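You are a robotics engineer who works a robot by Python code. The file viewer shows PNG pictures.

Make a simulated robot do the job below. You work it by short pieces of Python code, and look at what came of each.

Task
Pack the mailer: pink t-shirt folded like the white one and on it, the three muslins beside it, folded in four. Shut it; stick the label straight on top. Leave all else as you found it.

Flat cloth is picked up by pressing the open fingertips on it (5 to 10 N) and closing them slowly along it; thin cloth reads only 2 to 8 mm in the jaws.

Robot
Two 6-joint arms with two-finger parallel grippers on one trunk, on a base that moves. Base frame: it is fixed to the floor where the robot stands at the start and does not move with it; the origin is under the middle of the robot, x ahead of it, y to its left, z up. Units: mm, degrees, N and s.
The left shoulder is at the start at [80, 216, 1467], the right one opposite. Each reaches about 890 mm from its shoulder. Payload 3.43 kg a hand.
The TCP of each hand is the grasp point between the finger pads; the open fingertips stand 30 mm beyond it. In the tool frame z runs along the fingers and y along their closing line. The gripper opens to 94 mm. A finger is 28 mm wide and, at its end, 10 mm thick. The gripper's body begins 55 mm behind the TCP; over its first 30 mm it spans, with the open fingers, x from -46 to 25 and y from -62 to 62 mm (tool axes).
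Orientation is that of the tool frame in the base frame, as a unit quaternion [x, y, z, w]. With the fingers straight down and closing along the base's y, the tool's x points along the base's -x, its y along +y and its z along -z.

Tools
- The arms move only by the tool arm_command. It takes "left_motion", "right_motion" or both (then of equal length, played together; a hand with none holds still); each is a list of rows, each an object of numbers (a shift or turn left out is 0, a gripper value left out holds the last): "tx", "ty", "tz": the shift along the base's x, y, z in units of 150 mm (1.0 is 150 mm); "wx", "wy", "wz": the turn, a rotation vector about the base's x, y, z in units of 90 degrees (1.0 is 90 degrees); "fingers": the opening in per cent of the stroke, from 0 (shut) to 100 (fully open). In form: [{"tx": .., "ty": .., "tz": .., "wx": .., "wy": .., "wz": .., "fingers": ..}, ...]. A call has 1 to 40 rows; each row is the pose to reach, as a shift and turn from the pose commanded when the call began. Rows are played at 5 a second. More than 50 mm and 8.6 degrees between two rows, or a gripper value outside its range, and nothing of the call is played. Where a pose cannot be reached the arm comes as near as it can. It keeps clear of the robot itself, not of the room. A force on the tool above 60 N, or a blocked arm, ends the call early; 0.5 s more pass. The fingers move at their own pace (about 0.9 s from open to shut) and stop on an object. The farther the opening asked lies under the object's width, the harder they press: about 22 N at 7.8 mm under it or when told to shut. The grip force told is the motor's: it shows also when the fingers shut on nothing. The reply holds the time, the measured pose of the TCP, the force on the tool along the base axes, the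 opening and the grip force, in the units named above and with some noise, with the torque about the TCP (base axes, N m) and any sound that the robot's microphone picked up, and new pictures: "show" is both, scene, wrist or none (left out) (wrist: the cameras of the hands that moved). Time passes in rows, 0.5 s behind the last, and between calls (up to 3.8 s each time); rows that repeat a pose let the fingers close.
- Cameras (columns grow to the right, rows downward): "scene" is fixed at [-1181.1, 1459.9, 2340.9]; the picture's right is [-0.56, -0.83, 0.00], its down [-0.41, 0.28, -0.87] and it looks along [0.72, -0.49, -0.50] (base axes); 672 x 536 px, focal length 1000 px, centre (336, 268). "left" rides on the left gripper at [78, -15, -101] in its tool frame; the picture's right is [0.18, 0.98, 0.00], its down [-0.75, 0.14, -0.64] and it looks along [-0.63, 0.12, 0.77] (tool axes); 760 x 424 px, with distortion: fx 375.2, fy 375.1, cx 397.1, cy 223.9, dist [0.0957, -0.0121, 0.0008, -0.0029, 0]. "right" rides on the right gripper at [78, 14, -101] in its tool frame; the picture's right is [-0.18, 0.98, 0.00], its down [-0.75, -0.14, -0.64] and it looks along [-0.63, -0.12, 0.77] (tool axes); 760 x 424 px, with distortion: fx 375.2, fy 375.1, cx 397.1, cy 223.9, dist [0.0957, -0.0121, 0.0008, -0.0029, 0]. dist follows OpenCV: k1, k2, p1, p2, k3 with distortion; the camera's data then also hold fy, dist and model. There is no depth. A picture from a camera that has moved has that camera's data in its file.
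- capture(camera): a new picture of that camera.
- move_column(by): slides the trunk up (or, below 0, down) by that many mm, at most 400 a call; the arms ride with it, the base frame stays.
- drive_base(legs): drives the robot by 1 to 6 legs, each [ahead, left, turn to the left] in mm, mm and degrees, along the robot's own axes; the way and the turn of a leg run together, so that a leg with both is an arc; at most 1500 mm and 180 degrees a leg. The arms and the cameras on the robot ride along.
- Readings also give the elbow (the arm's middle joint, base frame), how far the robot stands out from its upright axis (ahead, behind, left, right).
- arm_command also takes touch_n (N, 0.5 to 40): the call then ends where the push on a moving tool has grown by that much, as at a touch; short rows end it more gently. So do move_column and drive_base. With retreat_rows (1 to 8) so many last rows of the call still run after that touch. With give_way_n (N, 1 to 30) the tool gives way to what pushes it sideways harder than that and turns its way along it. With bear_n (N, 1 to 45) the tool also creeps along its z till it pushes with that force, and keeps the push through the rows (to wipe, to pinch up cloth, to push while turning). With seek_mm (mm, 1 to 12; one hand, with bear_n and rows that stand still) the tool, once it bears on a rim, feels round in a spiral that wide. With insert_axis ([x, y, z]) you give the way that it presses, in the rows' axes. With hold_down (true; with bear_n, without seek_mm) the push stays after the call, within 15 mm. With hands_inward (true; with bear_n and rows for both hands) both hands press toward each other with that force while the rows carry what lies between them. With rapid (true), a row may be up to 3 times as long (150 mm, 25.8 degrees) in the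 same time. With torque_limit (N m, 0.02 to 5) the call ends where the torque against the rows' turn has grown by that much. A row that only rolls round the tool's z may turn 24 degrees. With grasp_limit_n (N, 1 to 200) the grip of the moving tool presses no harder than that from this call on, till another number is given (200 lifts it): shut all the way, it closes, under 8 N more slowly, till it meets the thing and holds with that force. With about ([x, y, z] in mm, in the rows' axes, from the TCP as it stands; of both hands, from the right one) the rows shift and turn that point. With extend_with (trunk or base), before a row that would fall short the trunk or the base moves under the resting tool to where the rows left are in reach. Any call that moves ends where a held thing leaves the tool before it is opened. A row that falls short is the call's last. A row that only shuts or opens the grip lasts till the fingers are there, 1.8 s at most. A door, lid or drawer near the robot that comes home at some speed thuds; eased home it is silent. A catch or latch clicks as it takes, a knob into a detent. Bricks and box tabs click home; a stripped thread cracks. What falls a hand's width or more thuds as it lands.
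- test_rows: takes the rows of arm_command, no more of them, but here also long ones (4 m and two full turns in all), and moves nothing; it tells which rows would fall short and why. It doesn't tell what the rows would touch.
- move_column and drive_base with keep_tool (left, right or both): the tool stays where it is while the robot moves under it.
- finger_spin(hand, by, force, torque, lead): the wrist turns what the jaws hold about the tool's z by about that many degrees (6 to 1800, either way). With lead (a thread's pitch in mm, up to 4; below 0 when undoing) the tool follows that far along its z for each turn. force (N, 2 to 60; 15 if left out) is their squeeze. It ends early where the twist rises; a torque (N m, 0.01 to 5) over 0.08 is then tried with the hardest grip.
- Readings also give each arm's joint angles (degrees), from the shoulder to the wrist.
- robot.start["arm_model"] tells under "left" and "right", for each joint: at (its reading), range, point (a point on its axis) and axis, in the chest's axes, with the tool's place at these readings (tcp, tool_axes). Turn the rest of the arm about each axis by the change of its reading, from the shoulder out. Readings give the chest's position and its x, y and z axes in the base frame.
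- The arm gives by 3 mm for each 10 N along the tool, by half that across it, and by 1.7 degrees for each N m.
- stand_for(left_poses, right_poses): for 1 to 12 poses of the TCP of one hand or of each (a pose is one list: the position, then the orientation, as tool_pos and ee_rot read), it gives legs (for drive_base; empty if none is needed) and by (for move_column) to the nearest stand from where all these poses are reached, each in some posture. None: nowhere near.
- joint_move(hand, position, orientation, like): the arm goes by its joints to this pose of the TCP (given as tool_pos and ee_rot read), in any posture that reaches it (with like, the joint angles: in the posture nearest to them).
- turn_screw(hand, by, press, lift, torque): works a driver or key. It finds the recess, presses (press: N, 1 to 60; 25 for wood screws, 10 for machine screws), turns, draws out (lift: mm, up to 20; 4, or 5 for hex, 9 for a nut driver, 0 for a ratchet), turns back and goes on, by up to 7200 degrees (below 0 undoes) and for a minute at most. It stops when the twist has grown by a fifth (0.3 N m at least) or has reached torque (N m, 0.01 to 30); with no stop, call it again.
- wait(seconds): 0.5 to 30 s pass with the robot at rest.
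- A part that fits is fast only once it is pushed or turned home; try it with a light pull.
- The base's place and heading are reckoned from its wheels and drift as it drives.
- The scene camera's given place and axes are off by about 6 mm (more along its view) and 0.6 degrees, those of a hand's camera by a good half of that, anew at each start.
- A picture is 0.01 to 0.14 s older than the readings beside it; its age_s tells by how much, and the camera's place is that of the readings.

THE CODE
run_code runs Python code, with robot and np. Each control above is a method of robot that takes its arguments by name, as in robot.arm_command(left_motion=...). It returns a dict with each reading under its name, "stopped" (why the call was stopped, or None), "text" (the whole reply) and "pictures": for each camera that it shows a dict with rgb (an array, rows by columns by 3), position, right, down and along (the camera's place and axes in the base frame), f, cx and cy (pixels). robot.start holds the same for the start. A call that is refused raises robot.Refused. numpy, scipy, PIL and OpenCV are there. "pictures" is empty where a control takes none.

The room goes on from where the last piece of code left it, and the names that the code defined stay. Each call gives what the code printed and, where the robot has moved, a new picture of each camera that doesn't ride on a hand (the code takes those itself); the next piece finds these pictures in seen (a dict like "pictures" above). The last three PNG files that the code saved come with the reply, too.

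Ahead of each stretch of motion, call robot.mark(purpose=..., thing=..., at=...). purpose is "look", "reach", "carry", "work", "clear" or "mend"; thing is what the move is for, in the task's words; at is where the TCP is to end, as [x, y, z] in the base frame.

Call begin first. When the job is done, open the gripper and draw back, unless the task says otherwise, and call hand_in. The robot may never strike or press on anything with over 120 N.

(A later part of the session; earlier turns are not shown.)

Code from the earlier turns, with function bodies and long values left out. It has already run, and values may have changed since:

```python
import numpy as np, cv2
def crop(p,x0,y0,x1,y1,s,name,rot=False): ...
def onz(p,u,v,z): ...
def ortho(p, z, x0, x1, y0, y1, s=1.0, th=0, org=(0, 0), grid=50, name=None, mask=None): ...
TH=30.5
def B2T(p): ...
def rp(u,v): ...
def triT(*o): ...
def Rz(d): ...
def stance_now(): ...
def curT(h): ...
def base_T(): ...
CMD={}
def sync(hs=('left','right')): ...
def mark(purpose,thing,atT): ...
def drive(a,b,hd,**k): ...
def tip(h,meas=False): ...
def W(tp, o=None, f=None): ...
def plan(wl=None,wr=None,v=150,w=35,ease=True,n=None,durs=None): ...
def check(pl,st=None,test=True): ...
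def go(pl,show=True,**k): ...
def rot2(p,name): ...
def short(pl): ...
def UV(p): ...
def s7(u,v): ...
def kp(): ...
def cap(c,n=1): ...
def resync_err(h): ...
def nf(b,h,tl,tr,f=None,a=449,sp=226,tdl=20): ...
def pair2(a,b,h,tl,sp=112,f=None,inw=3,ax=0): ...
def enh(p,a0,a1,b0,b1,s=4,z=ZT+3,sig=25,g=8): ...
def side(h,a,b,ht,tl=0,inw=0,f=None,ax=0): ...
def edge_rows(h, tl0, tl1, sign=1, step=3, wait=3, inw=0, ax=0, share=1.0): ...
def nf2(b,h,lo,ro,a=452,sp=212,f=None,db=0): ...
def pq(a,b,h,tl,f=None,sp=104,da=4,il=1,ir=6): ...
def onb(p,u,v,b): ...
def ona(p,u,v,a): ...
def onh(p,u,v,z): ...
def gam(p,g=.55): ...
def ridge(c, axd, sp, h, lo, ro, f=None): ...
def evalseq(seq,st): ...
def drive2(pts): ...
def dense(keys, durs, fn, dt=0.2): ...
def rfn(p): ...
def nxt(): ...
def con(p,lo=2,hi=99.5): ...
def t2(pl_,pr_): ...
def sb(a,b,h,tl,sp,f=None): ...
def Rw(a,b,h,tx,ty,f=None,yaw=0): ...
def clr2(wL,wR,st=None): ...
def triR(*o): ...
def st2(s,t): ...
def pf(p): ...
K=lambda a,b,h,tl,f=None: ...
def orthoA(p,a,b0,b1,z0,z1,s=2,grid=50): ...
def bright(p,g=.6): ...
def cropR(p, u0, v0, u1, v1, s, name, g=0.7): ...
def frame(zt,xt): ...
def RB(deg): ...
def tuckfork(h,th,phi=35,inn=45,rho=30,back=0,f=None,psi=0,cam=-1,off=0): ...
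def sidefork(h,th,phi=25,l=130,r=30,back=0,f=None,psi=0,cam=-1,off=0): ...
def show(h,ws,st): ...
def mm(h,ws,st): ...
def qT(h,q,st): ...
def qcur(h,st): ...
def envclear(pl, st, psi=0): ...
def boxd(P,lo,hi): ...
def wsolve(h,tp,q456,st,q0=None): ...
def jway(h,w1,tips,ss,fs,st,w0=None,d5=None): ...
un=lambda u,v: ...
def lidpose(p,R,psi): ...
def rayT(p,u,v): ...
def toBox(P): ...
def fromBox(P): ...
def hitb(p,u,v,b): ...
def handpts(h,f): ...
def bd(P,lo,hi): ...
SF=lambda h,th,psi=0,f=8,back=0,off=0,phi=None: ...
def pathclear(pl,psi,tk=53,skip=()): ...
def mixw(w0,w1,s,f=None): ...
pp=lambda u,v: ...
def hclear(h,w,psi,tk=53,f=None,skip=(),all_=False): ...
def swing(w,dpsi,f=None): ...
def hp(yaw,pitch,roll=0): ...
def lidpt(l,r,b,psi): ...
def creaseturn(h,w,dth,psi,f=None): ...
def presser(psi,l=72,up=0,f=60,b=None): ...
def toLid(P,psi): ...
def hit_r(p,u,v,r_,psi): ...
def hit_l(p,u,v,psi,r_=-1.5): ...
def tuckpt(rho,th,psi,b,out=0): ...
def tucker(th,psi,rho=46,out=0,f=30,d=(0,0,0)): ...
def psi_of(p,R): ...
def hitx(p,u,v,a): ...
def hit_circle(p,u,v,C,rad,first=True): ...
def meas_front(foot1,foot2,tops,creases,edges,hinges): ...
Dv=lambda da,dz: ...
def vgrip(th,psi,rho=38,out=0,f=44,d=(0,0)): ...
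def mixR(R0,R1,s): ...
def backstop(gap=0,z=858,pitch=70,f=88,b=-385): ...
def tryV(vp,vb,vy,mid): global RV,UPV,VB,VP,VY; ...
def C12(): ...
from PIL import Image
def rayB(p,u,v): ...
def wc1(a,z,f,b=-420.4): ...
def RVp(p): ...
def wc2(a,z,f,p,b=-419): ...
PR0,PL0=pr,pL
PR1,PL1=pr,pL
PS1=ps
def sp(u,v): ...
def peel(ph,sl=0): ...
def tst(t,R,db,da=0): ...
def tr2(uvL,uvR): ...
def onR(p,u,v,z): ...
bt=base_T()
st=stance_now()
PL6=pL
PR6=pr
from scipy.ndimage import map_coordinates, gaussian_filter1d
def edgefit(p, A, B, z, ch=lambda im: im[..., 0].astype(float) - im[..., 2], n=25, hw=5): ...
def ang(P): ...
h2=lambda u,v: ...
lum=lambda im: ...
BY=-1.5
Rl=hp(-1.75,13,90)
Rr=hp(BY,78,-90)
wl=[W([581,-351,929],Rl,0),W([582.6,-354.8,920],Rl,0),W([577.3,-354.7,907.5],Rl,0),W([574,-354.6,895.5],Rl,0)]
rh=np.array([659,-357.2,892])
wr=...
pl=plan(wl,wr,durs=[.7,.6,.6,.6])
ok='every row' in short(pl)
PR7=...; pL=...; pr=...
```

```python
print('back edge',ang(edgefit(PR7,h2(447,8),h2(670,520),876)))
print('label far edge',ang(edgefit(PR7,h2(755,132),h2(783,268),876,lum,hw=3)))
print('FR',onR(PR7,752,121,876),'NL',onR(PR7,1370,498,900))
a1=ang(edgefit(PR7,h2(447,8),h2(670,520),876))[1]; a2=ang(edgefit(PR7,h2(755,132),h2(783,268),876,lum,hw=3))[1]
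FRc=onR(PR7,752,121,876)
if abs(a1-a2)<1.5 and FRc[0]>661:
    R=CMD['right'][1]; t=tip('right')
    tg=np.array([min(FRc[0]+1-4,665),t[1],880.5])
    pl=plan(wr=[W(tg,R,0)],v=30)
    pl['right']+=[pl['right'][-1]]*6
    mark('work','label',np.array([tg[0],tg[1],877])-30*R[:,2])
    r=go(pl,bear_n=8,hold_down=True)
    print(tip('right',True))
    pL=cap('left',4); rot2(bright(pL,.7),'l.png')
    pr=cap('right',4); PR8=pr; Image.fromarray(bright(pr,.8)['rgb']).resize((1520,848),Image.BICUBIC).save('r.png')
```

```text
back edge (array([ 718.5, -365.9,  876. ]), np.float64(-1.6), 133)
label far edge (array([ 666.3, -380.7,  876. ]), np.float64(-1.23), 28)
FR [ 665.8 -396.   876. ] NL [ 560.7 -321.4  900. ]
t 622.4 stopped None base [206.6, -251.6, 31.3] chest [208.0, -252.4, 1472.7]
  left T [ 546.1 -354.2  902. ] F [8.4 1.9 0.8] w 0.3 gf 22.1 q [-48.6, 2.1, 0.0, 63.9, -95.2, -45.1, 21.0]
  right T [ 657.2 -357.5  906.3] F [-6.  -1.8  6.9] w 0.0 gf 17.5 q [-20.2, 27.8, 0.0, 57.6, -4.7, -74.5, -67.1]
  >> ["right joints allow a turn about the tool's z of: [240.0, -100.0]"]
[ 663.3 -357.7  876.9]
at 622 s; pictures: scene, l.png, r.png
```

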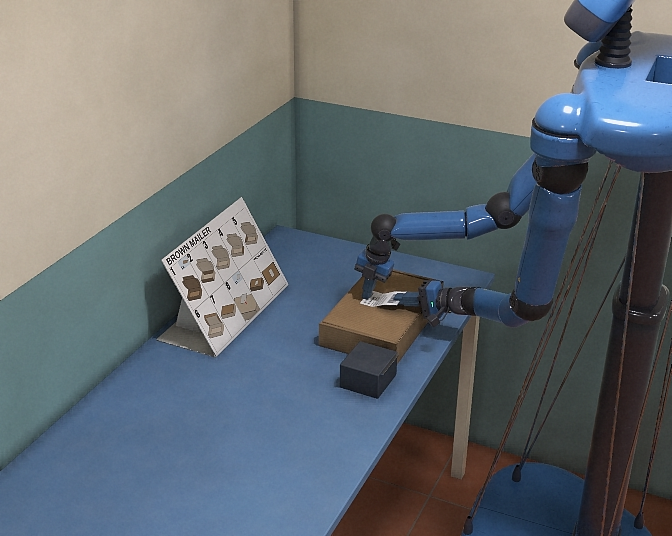

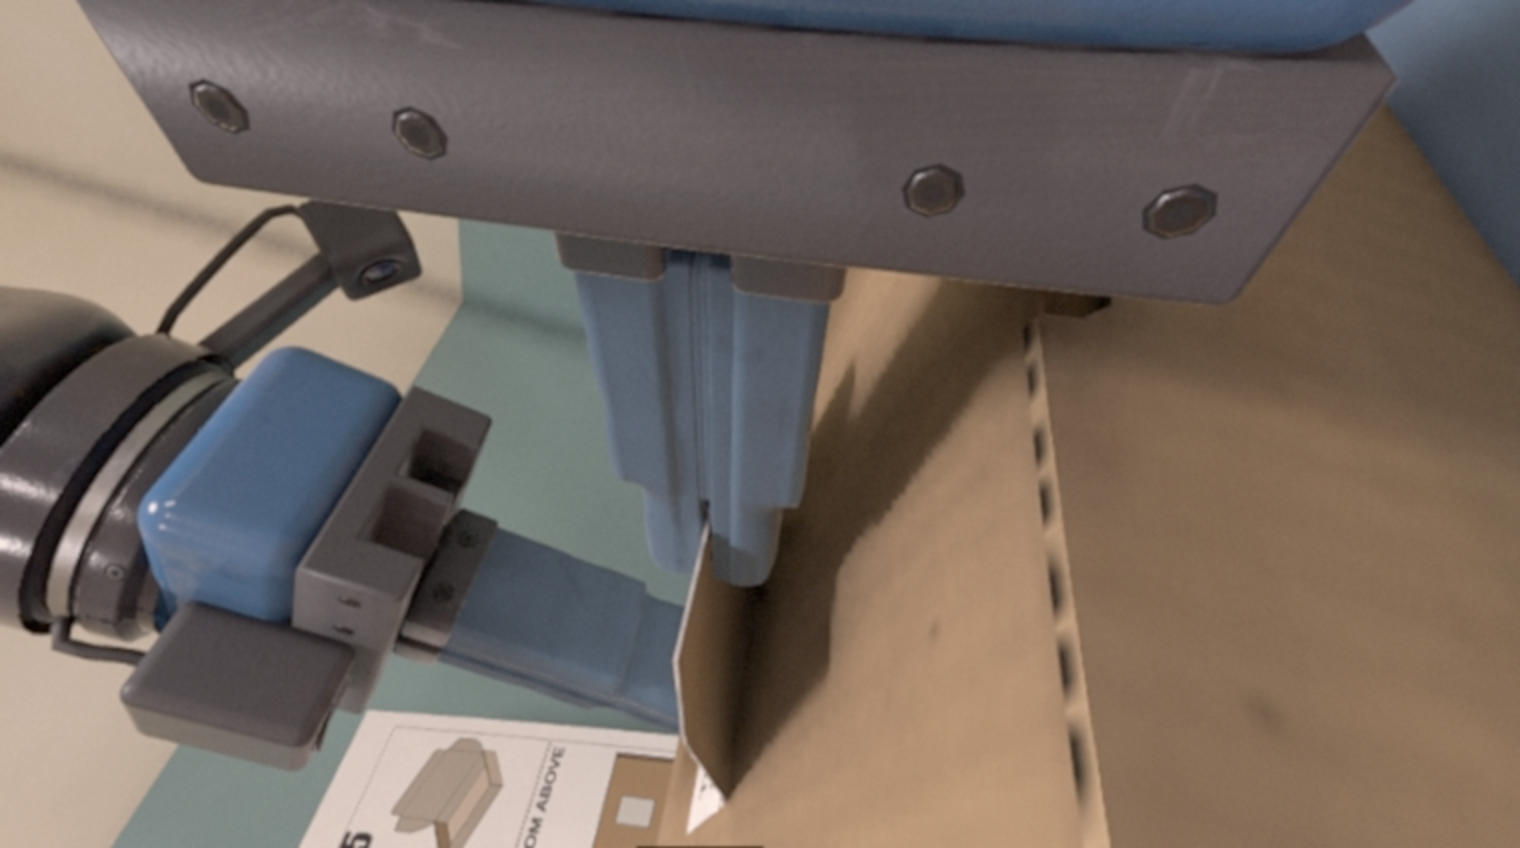

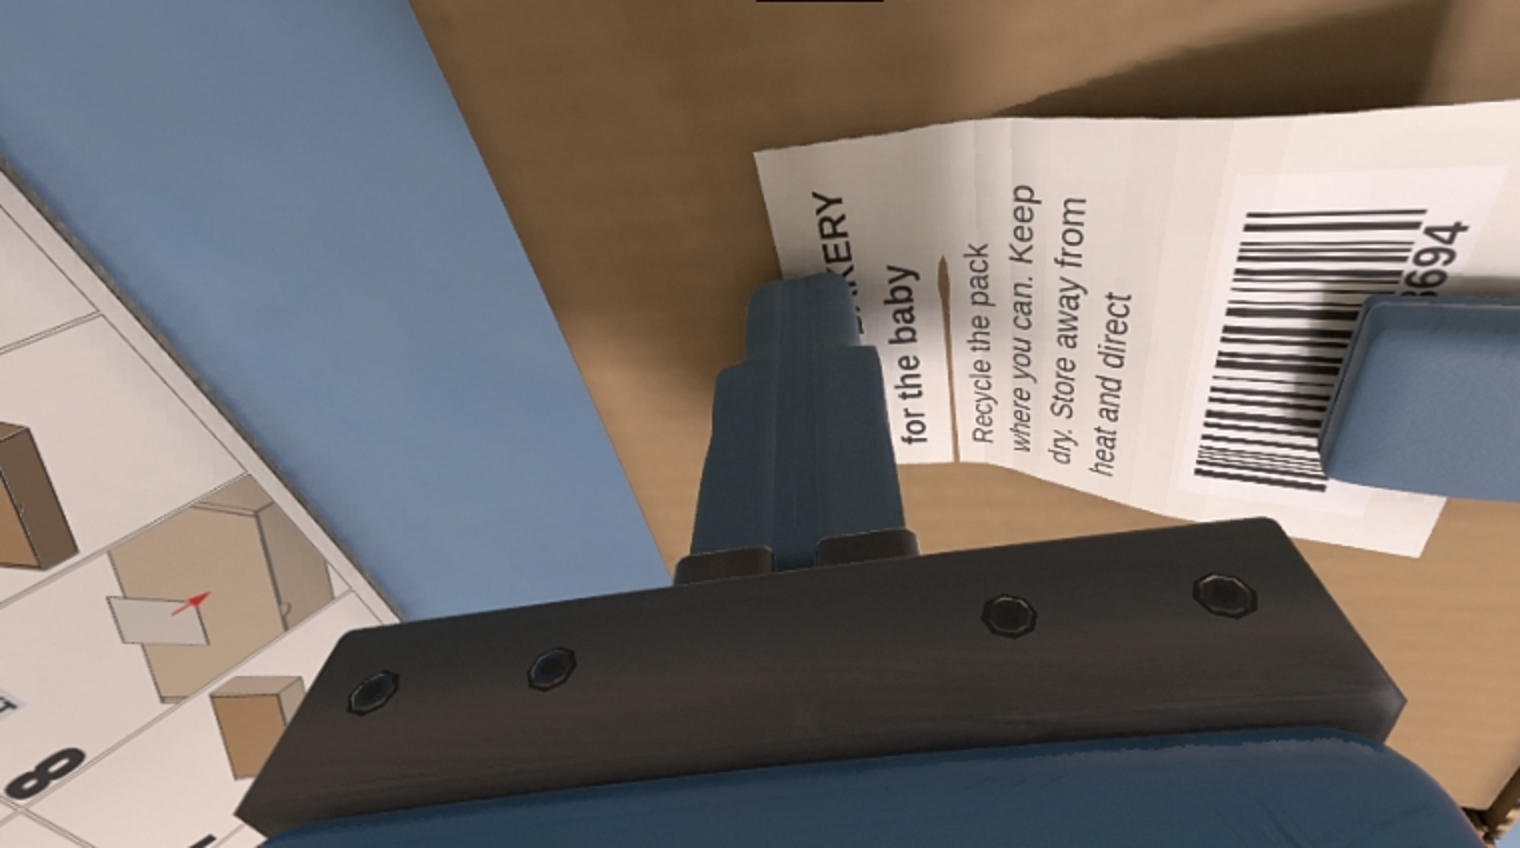

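```python
t0=tip('left'); Rl=CMD['left'][1]; zl=Rl[:,2]
park=W([478,-235,965],hp(-8,32,80),40)
wl=[W(t0+[0,0,1],Rl,12),W(t0-zl*4+[0,0,1.5],Rl,13),W(t0-zl*32+[0,1,1],Rl,14),W([512,-322,925],hp(-3,19,88),24),park]
pl=plan(wl=wl,durs=[.35,.35,.7,.6,.9]); check(pl)
if 'every row' in short(pl):
    mark('clear','label',park[0]-30*park[1][:,2])
    r=go(pl)
    print(tip('right',True))
    pL=cap('left',4); rot2(bright(pL,.7),'l.png')
    pr=cap('right',4); PR9=pr; Image.fromarray(bright(pr,.8)['rgb']).resize((1520,848),Image.BICUBIC).save('r.png')
```

```text
left N 17 min margin 31 at 16 max step 22.8 3.1
min arm clearance 38 at 0
every row is in reach
t 627.6 stopped None base [206.6, -251.6, 31.3] chest [207.2, -252.8, 1472.7]
  left T [ 452.8 -231.7  980.5] F [2.8 0.3 2. ] w 38.8 gf 0.0 q [-34.2, -27.4, 0.0, 115.9, -35.9, -39.0, -36.2]
  right T [ 657.5 -357.4  906.3] F [-4.3 -1.3  6.4] w 0.0 gf 17.0 q [-20.2, 27.9, 0.0, 57.3, -4.8, -74.2, -67.0]
  >> ["left joints allow a turn about the tool's z of: [130.0, -210.0]"]
[ 663.8 -357.6  877. ]
at 628 s; pictures: scene, l.png, r.png
```

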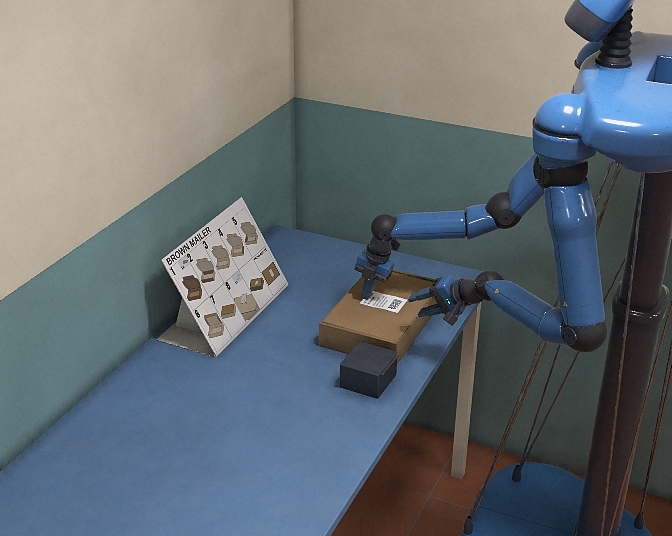

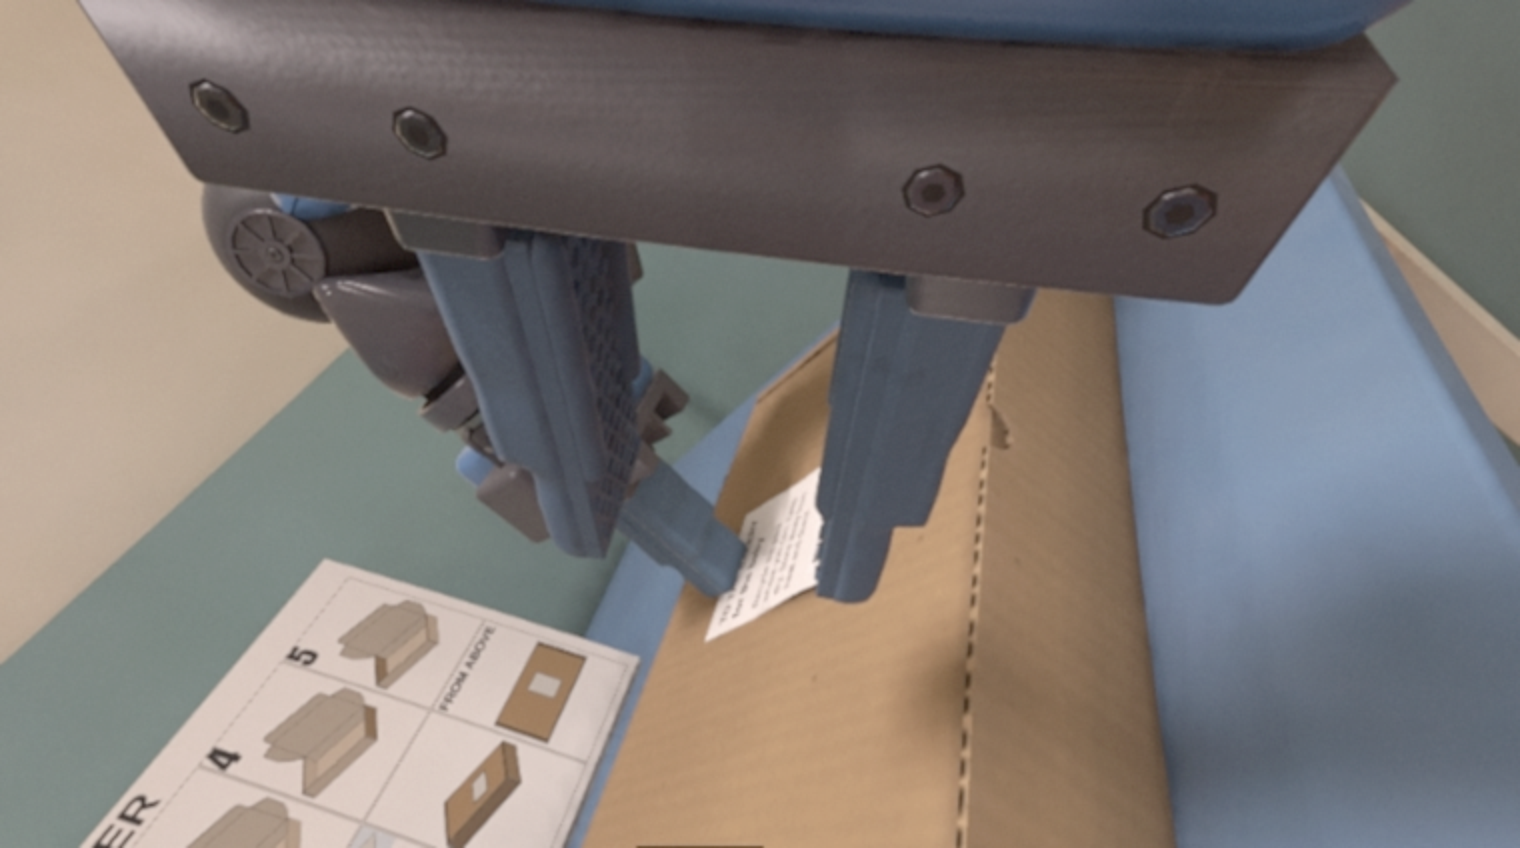

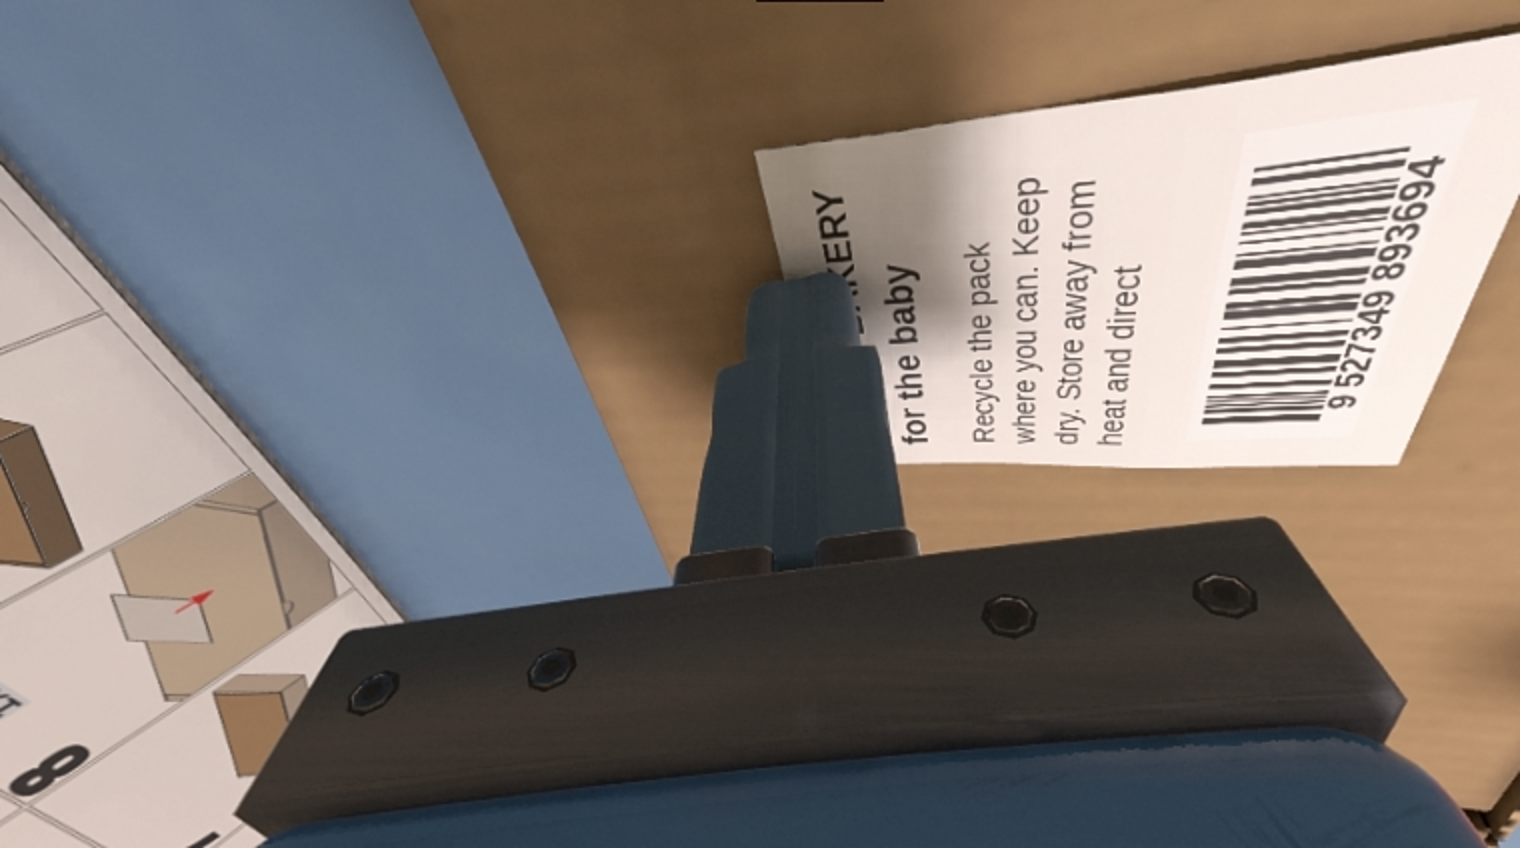

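```python
sync(['right'])
R=hp(BY,78,-90); t=tip('right'); UA=Rz(BY)@np.array([1.,0,0]); UB=Rz(BY)@np.array([0,1.,0])
pl=plan(wr=[W(t-UA*24,R,0)],v=30)
mark('work','label',t-UA*24-30*R[:,2])
r=go(pl,bear_n=7,hold_down=True)
print(tip('right',True))
pr=cap('right',4); PR10=pr; Image.fromarray(bright(pr,.8)['rgb']).resize((1520,848),Image.BICUBIC).save('r.png')
```

```text
t 629.2 stopped None base [206.5, -251.6, 31.3] chest [207.8, -252.3, 1472.7]
  left T [ 453.3 -231.6  980.2] F [2.4 0.3 2.2] w 38.8 gf 0.1 q [-34.2, -27.4, 0.0, 115.9, -35.9, -39.0, -36.1]
  right T [ 637.4 -356.6  906.1] F [ 2.  -0.4  8.2] w 0.0 gf 17.9 q [-21.0, 23.3, 0.0, 64.6, -4.7, -76.0, -66.1]
  >> ["right joints allow a turn about the tool's z of: [230.0, -100.0]"]
[ 644.  -356.6  876.8]
at 629 s; pictures: scene, r.png
```

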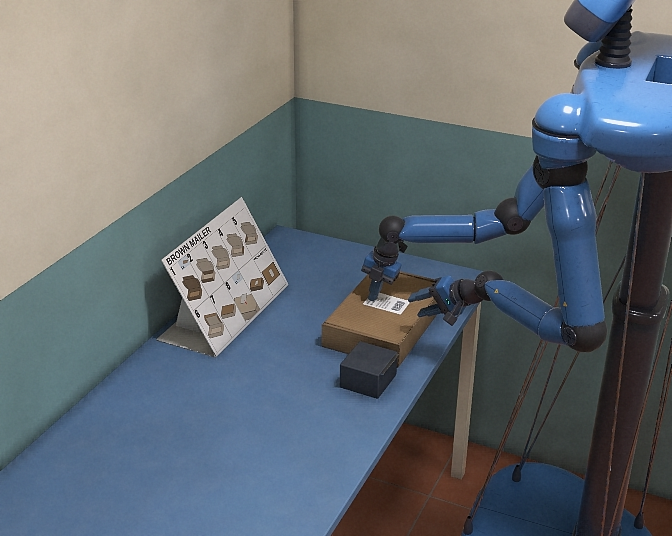

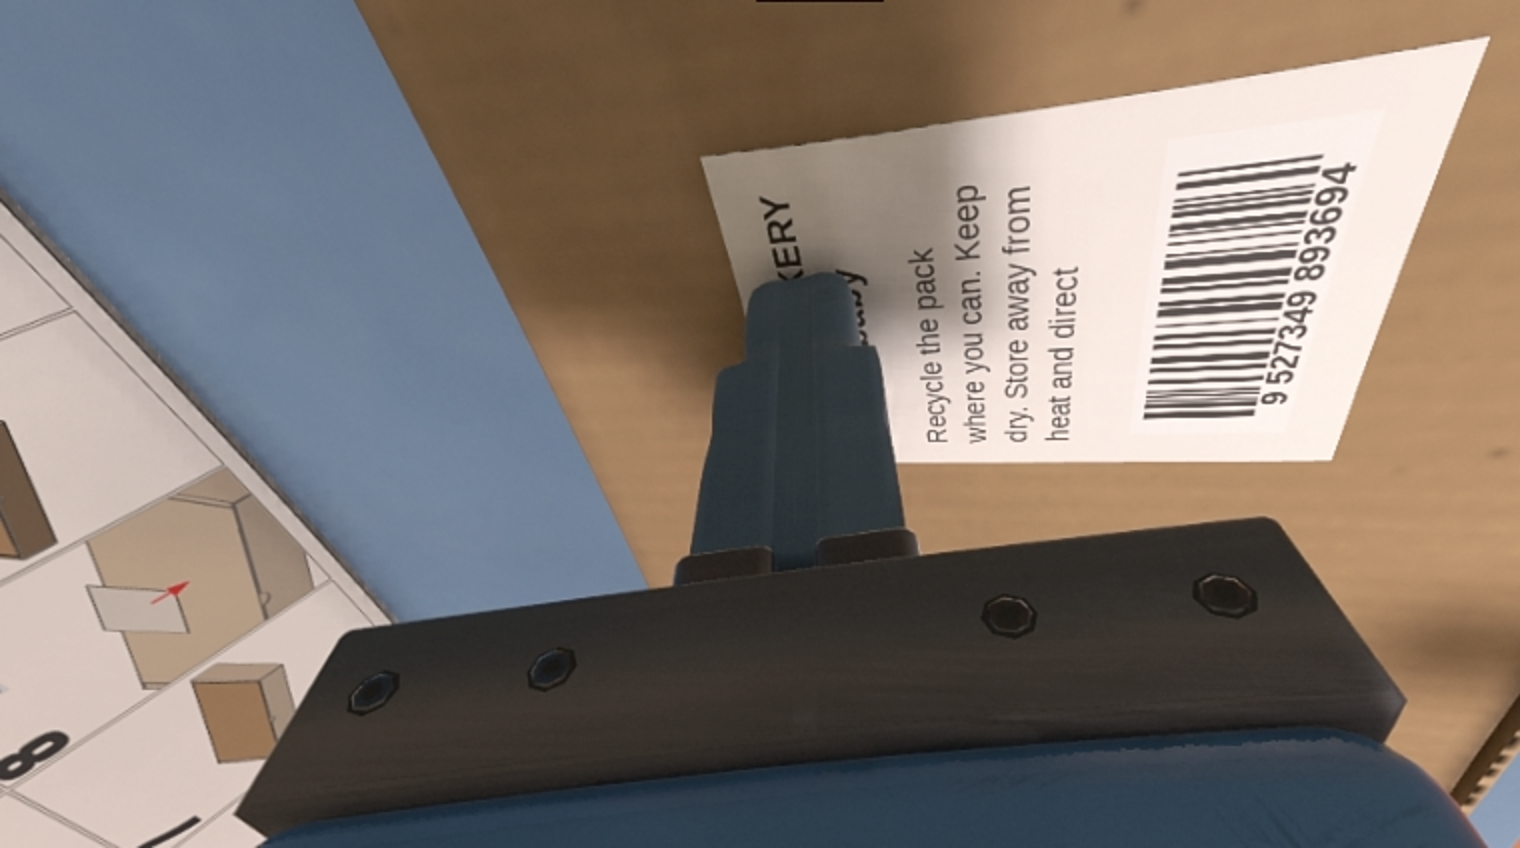

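```python
print('back edge',ang(edgefit(PR10,h2(358,8),h2(645,578),876)))
print('label right edge',ang(edgefit(PR10,h2(720,155),h2(1470,40),875,lum,hw=3)),'near edge',ang(edgefit(PR10,h2(1485,50),h2(1336,450),874.5,lum,hw=3)),'left edge',ang(edgefit(PR10,h2(910,462),h2(1320,460),875,lum,hw=3)))
print(onR(PR10,701,157,876),onR(PR10,1490,37,874),onR(PR10,1332,460,874))
Rh=hp(-24,48,90); th_=np.array([562,-207,885])
wl=[W([530,-215,930],hp(-18,43,86),14),W(th_,Rh,0)]
plL=plan(wl=wl,v=110,w=30); check(plL)
R=hp(BY,78,-90)
evalseq([(W(th_,Rh),W([a,b,876.5],R)) for a,b in((550,-357),(550,-331),(600,-331),(655,-331),(655,-382),(550,-382))],stance_now())
```

```text
back edge (array([ 709. , -365.3,  876. ]), np.float64(-1.88), 147)
label right edge (array([ 595.7, -394.2,  875. ]), np.float64(-0.75), 103) near edge (array([ 548. , -361.8,  874.5]), np.float64(-1.07), 68) left edge (array([ 587. , -321.3,  875. ]), np.float64(-0.64), 77)
[ 656.1 -395.3  876. ] [ 547.2 -393.   874. ] [ 548.5 -320.2  874. ]
left N 8 min margin 31 at 0 max step 19.1 5.0
min arm clearance 92 at 7
every row is in reach
[ 562. -207.  885.] [ 550. -357.  876.] mg 50 31 cl 76 Lq3,q6 [  97. -113.] Rq [-25.   9.  86.  -6. -84. -62.]
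[ 562. -207.  885.] [ 550. -331.  876.] mg 50 32 cl 50 Lq3,q6 [  97. -113.] Rq [-29.  11.  83.  -6. -83. -59.]
[ 562. -207.  885.] [ 600. -331.  876.] mg 50 35 cl 53 Lq3,q6 [  97. -113.] Rq [-26.  18.  72.  -6. -80. -62.]
[ 562. -207.  885.] [ 655. -331.  876.] mg 50 41 cl 75 Lq3,q6 [  97. -113.] Rq [-23.  28.  57.  -5. -74. -64.]
[ 562. -207.  885.] [ 655. -382.  876.] mg 50 39 cl 120 Lq3,q6 [  97. -113.] Rq [-18.  24.  63.  -4. -76. -70.]
[ 562. -207.  885.] [ 550. -382.  876.] mg 50 31 cl 101 Lq3,q6 [  97. -113.] Rq [-22.   7.  88.  -5. -84. -65.]
at 629 s; pictures: scene
```

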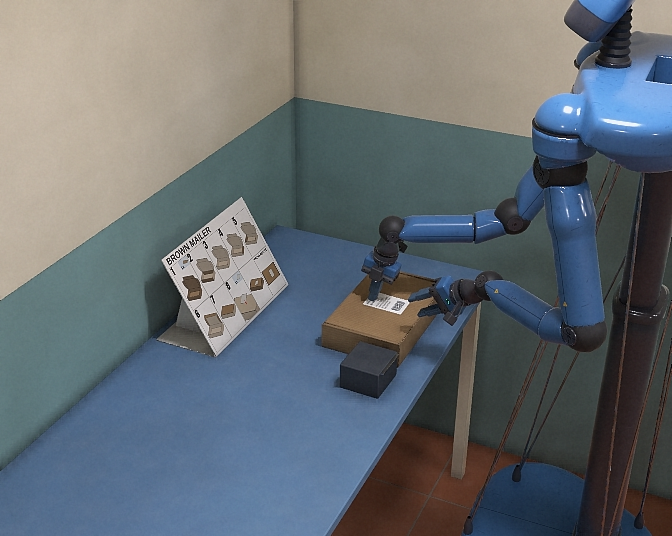

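```python
mark('reach','mailer',th_-30*Rh[:,2]-[0,0,5])
r=go(plL)
hold={'left':[plL['left'][-1]]*7}
mark('work','mailer',th_-30*Rh[:,2]-[0,0,5])
try:
    r=go(hold,bear_n=12,hold_down=True,insert_axis=[0,0,-1])
except robot.Refused as e:
    print('refused',e)
print(tip('left',True),tip('right',True))
ps=cap('scene',6); crop(bright(ps,.8),310,240,480,400,7,'s.png')
```

```text
t 631.4 stopped None base [206.6, -251.6, 31.3] chest [208.2, -252.1, 1472.7]
  left T [ 544.1 -198.8  907. ] F [1.7 0.  2.7] w 0.0 gf 16.8 q [-7.7, -9.7, 0.0, 97.3, 15.1, -47.8, -112.6]
  right T [ 637.5 -356.7  906.1] F [ 2.5 -0.4  6.9] w 0.0 gf 17.2 q [-21.0, 23.4, 0.0, 64.5, -4.7, -76.2, -66.2]
  >> ["left joints allow a turn about the tool's z of: [60.0, -280.0]"]
t 633.0 stopped None base [206.6, -251.6, 31.3] chest [207.1, -252.8, 1472.8]
  left T [ 543.7 -199.1  900.3] F [-1.5  0.3 12.8] w 0.0 gf 16.6 q [-7.8, -9.6, 0.0, 95.7, 15.5, -45.9, -113.1]
  right T [ 637.2 -356.7  906.1] F [ 3.9 -0.4  7. ] w 0.0 gf 17.0 q [-21.0, 23.4, 0.0, 64.3, -4.7, -75.9, -66.1]
  >> ["left joints allow a turn about the tool's z of: [60.0, -280.0]"]
[ 562.2 -207.3  878.2] [ 643.9 -356.7  876.9]
at 633 s; pictures: scene, s.png
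```

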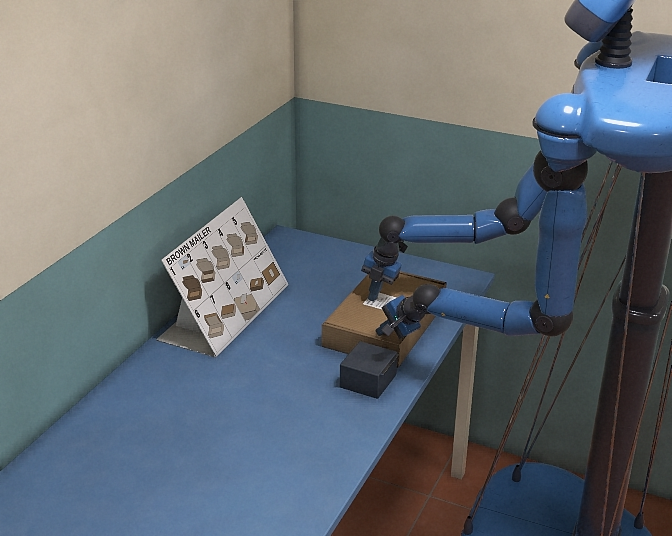

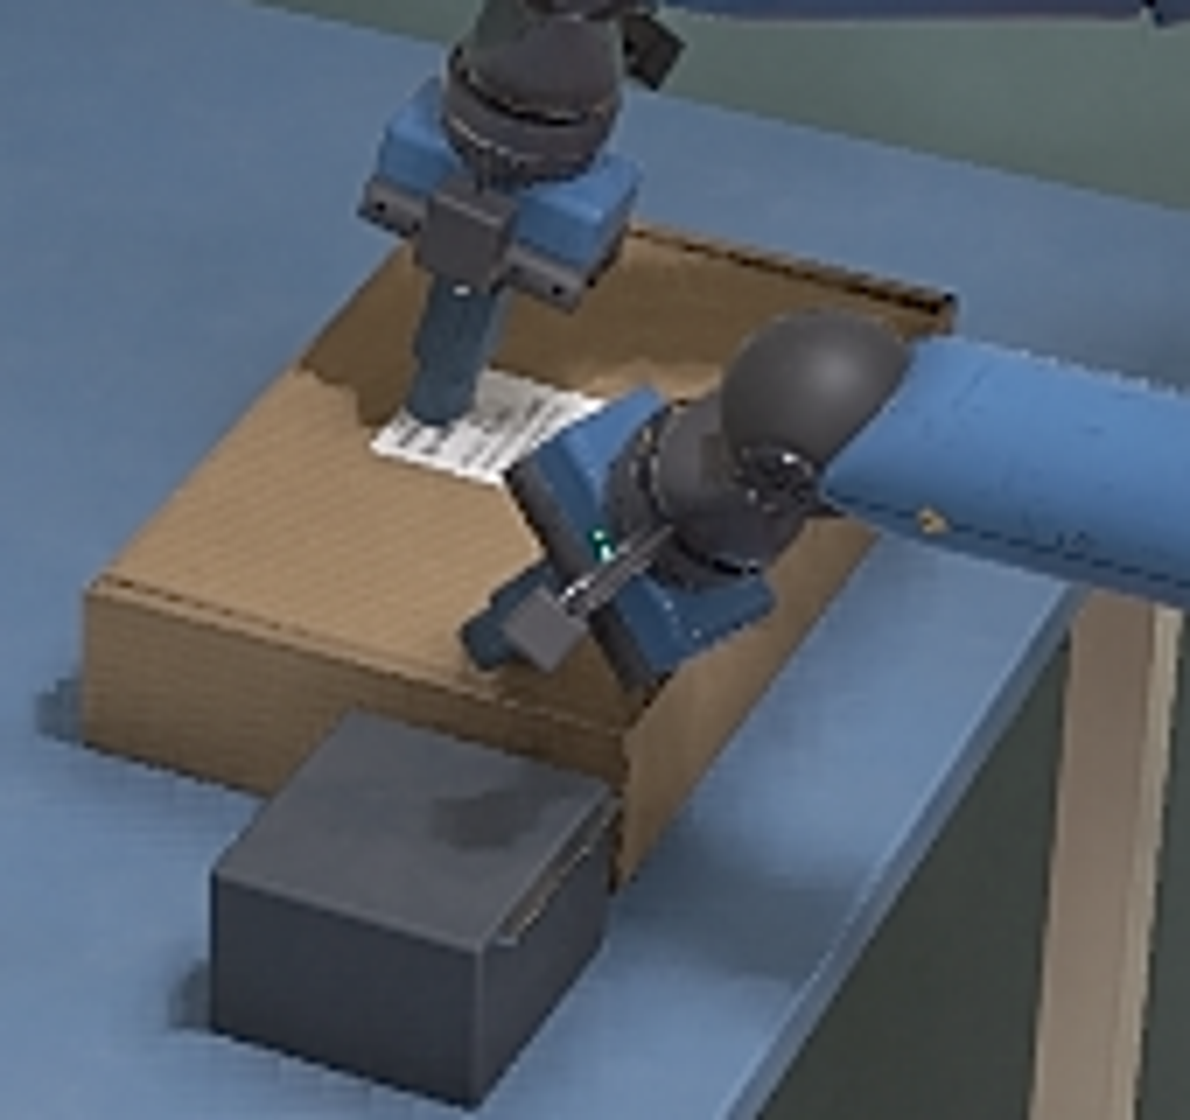

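```python
sync(['right'])
t=tip('right'); z0=t[2]; R=hp(BY,84,-90)
def lp(a,db,z=None): return np.array([a,-357.7+db-(a-600)*0.014,(z0-(644-a)*0.015) if z is None else z])
pl=plan(wr=[W(lp(555,0),R,0)],v=40); check(pl)
if 'every row' in short(pl):
    mark('work','label',lp(555,0)-30*R[:,2])
    r=go(pl,bear_n=7,hold_down=True,insert_axis=[0,0,-1])
    print(tip('left',True),tip('right',True))
    pr=cap('right',4); PR11=pr; Image.fromarray(bright(pr,.8)['rgb']).resize((1520,848),Image.BICUBIC).save('r.png')
    ortho(bright(pr,.8),875,480,730,-460,-230,s=4,th=TH,name='o.png')
```

```text
right N 13 min margin 27 at 12 max step 7.3 0.6
min arm clearance 75 at 9
every row is in reach
t 636.0 stopped None base [206.6, -251.6, 31.3] chest [207.2, -252.8, 1472.7]
  left T [ 543.5 -199.   900.3] F [-3.7 -0.6 11.8] w 0.0 gf 16.6 q [-7.6, -9.6, 0.0, 95.8, 15.7, -46.3, -113.4]
  right T [ 552.9 -356.9  904.1] F [ 5.9 -0.2  6.7] w 0.0 gf 17.6 q [-24.1, 13.2, 0.0, 79.7, -2.8, -87.4, -64.2]
  >> ["right joints allow a turn about the tool's z of: [230.0, -100.0]"]
[ 562.  -207.2  878.2] [ 556.1 -357.   874.3]
at 636 s; pictures: scene, r.png, o.png
```

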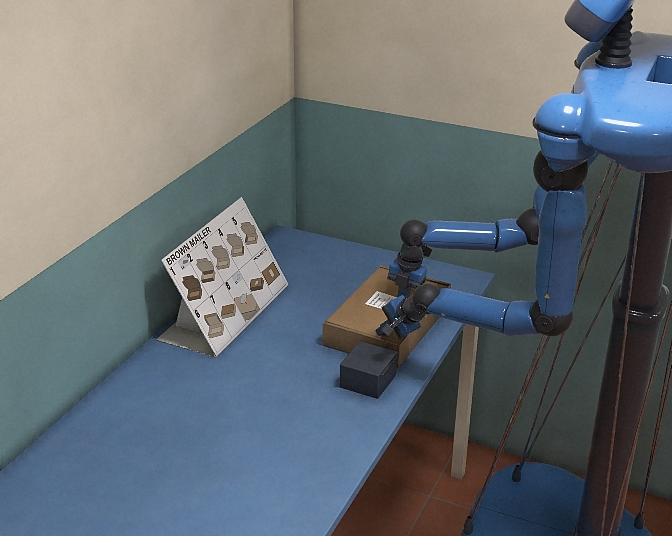

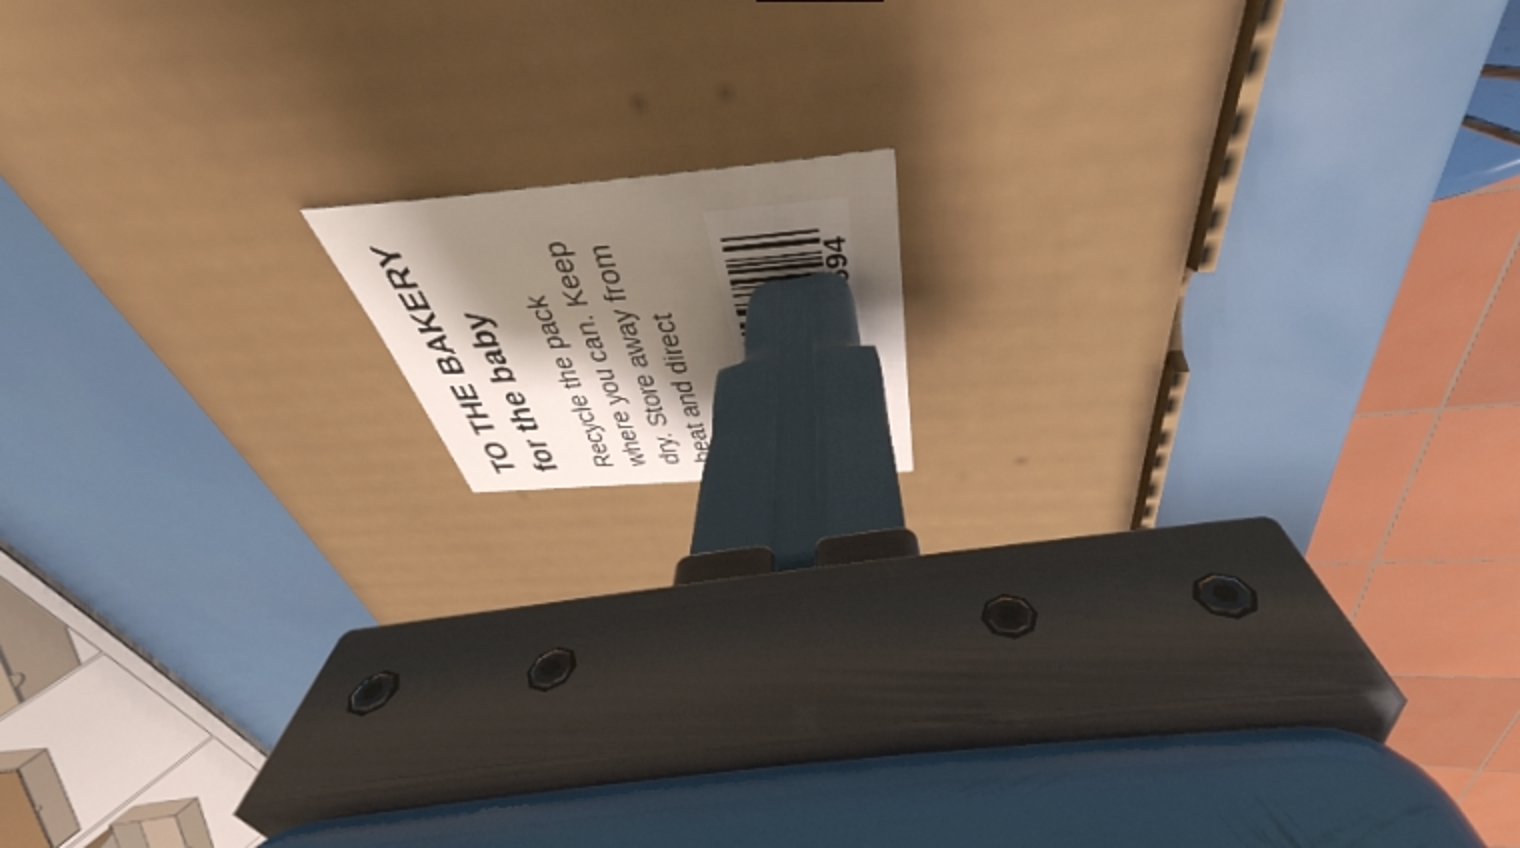

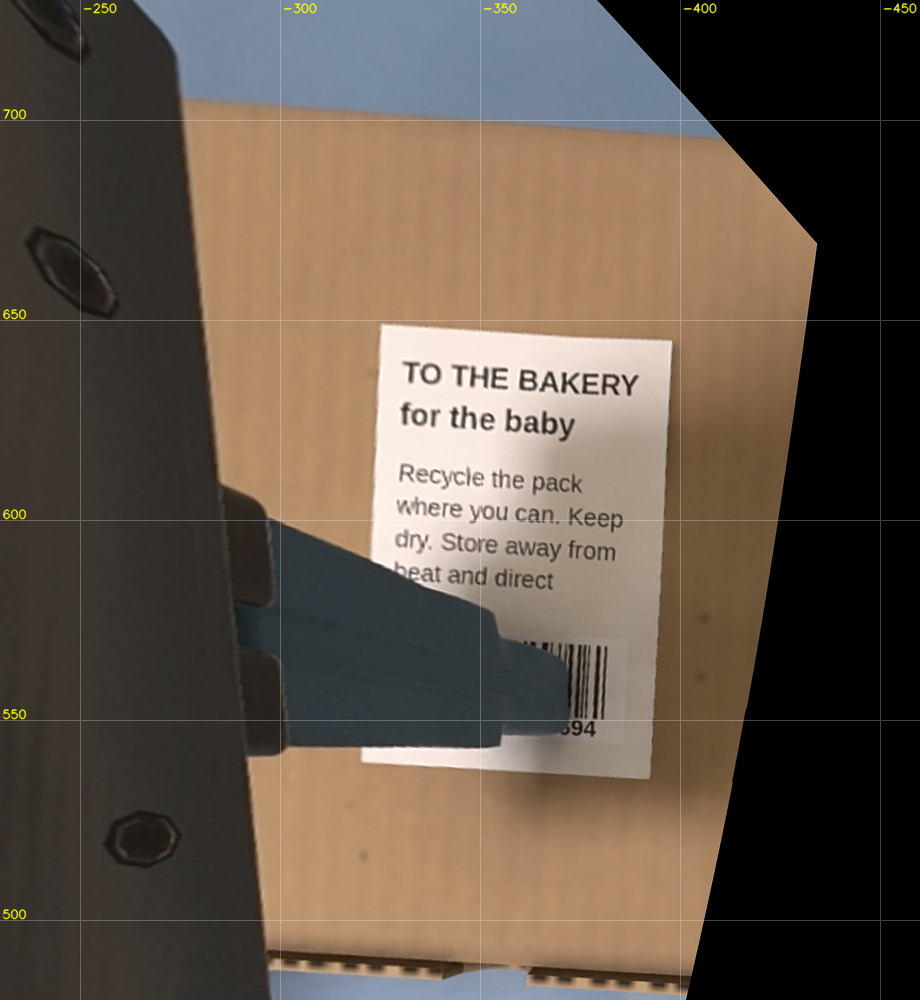

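```python
sync(['right'])
z0=tip('right')[2]
def lq(u,v,yaw,c): 
    p=np.array([c[0],c[1],0])+Rz(yaw)@np.array([u,v,0]); p[2]=z0+(p[0]-556)*0.02; return p
c0=(592.3,-358.8); c1=(597,-358.2)
R=hp(-2.5,85,-90)
wr=[W(lq(-47,-4,-3.1,c0),R,0),W(lq(-47,-21,-3.1,c0),R,0),W(lq(-30,-23,-3,c0),R,0),W(lq(40,-23,-2,c1),R,0),W(lq(51,-18,-2,c1),R,0)]
pl=plan(wr=wr,v=40); check(pl)
if 'every row' in short(pl):
    mark('work','label',wr[-1][0]-30*R[:,2])
    r=go(pl,bear_n=6,hold_down=True,insert_axis=[0,0,-1])
    print(tip('left',True),tip('right',True))
    pr=cap('right',4); PR12=pr
    ortho(bright(pr,.8),875.5,480,730,-460,-230,s=4,th=TH,name='o.png')
```

```text
right N 19 min margin 26 at 1 max step 9.1 1.0
min arm clearance 75 at 0
every row is in reach
t 640.2 stopped None base [206.6, -251.6, 31.3] chest [206.6, -253.7, 1472.7]
  left T [ 545.6 -199.4  899.8] F [ 4.2  0.7 11.8] w 0.0 gf 16.4 q [-7.7, -9.4, 0.0, 95.2, 15.6, -45.1, -113.3]
  right T [ 638.8 -379.5  904.4] F [-6.8 -1.   4.2] w 0.0 gf 17.3 q [-17.5, 28.7, 0.0, 56.3, -1.5, -81.8, -69.2]
  >> ["right joints allow a turn about the tool's z of: [240.0, -100.0]"]
[ 564.4 -207.5  877.9] [ 640.7 -379.7  874.5]
at 640 s; pictures: scene, o.png
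```

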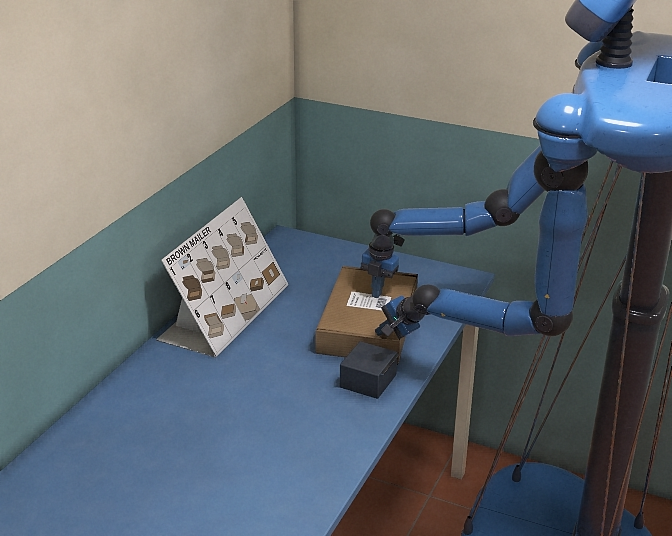

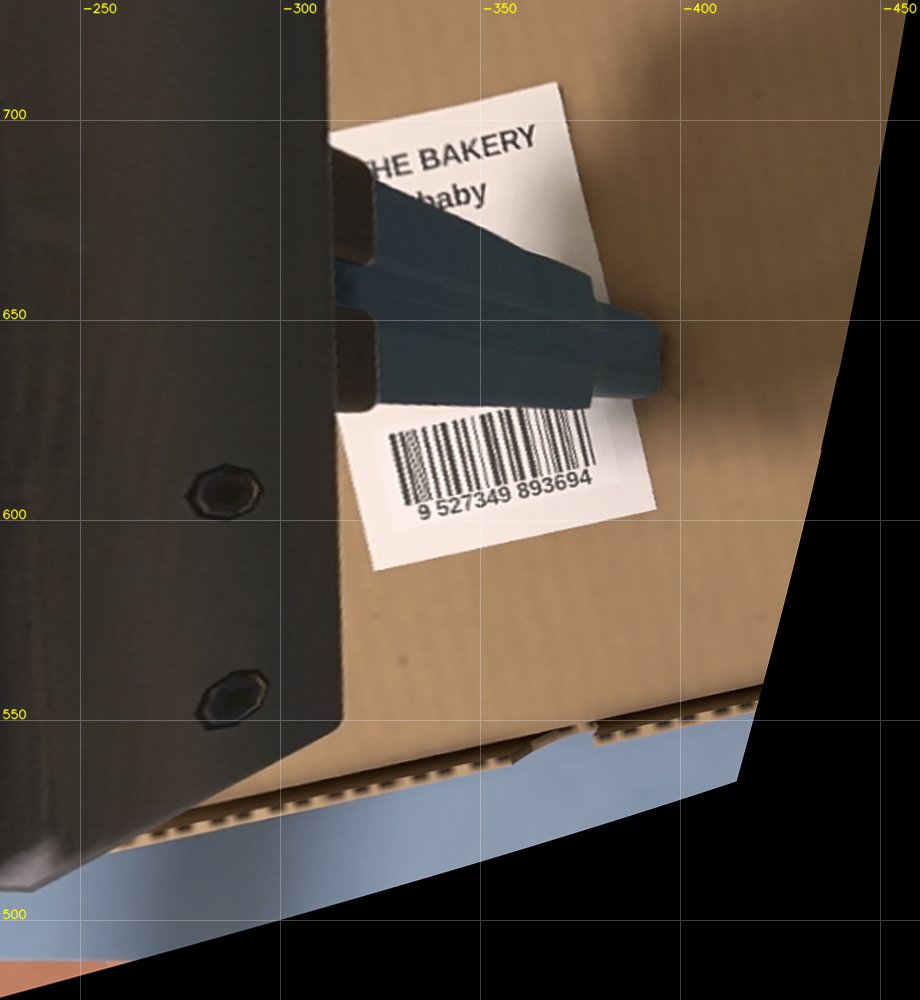

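```python
p0=robot.start['pictures']['scene']; psn=cap('scene',6)
def o_(p,z): return ortho(bright(p,.75),z,440,800,-580,-60,s=2.2,th=TH)
p0f=dict(PS1); p0f['rgb']=p0['rgb']
Image.fromarray(np.vstack([o_(p0f,874),o_(PS1,874)])).save('o.png')
crop(bright(psn,.8),300,240,480,400,7,'s.png')
```

```text
at 640 s; pictures: o.png, s.png
```

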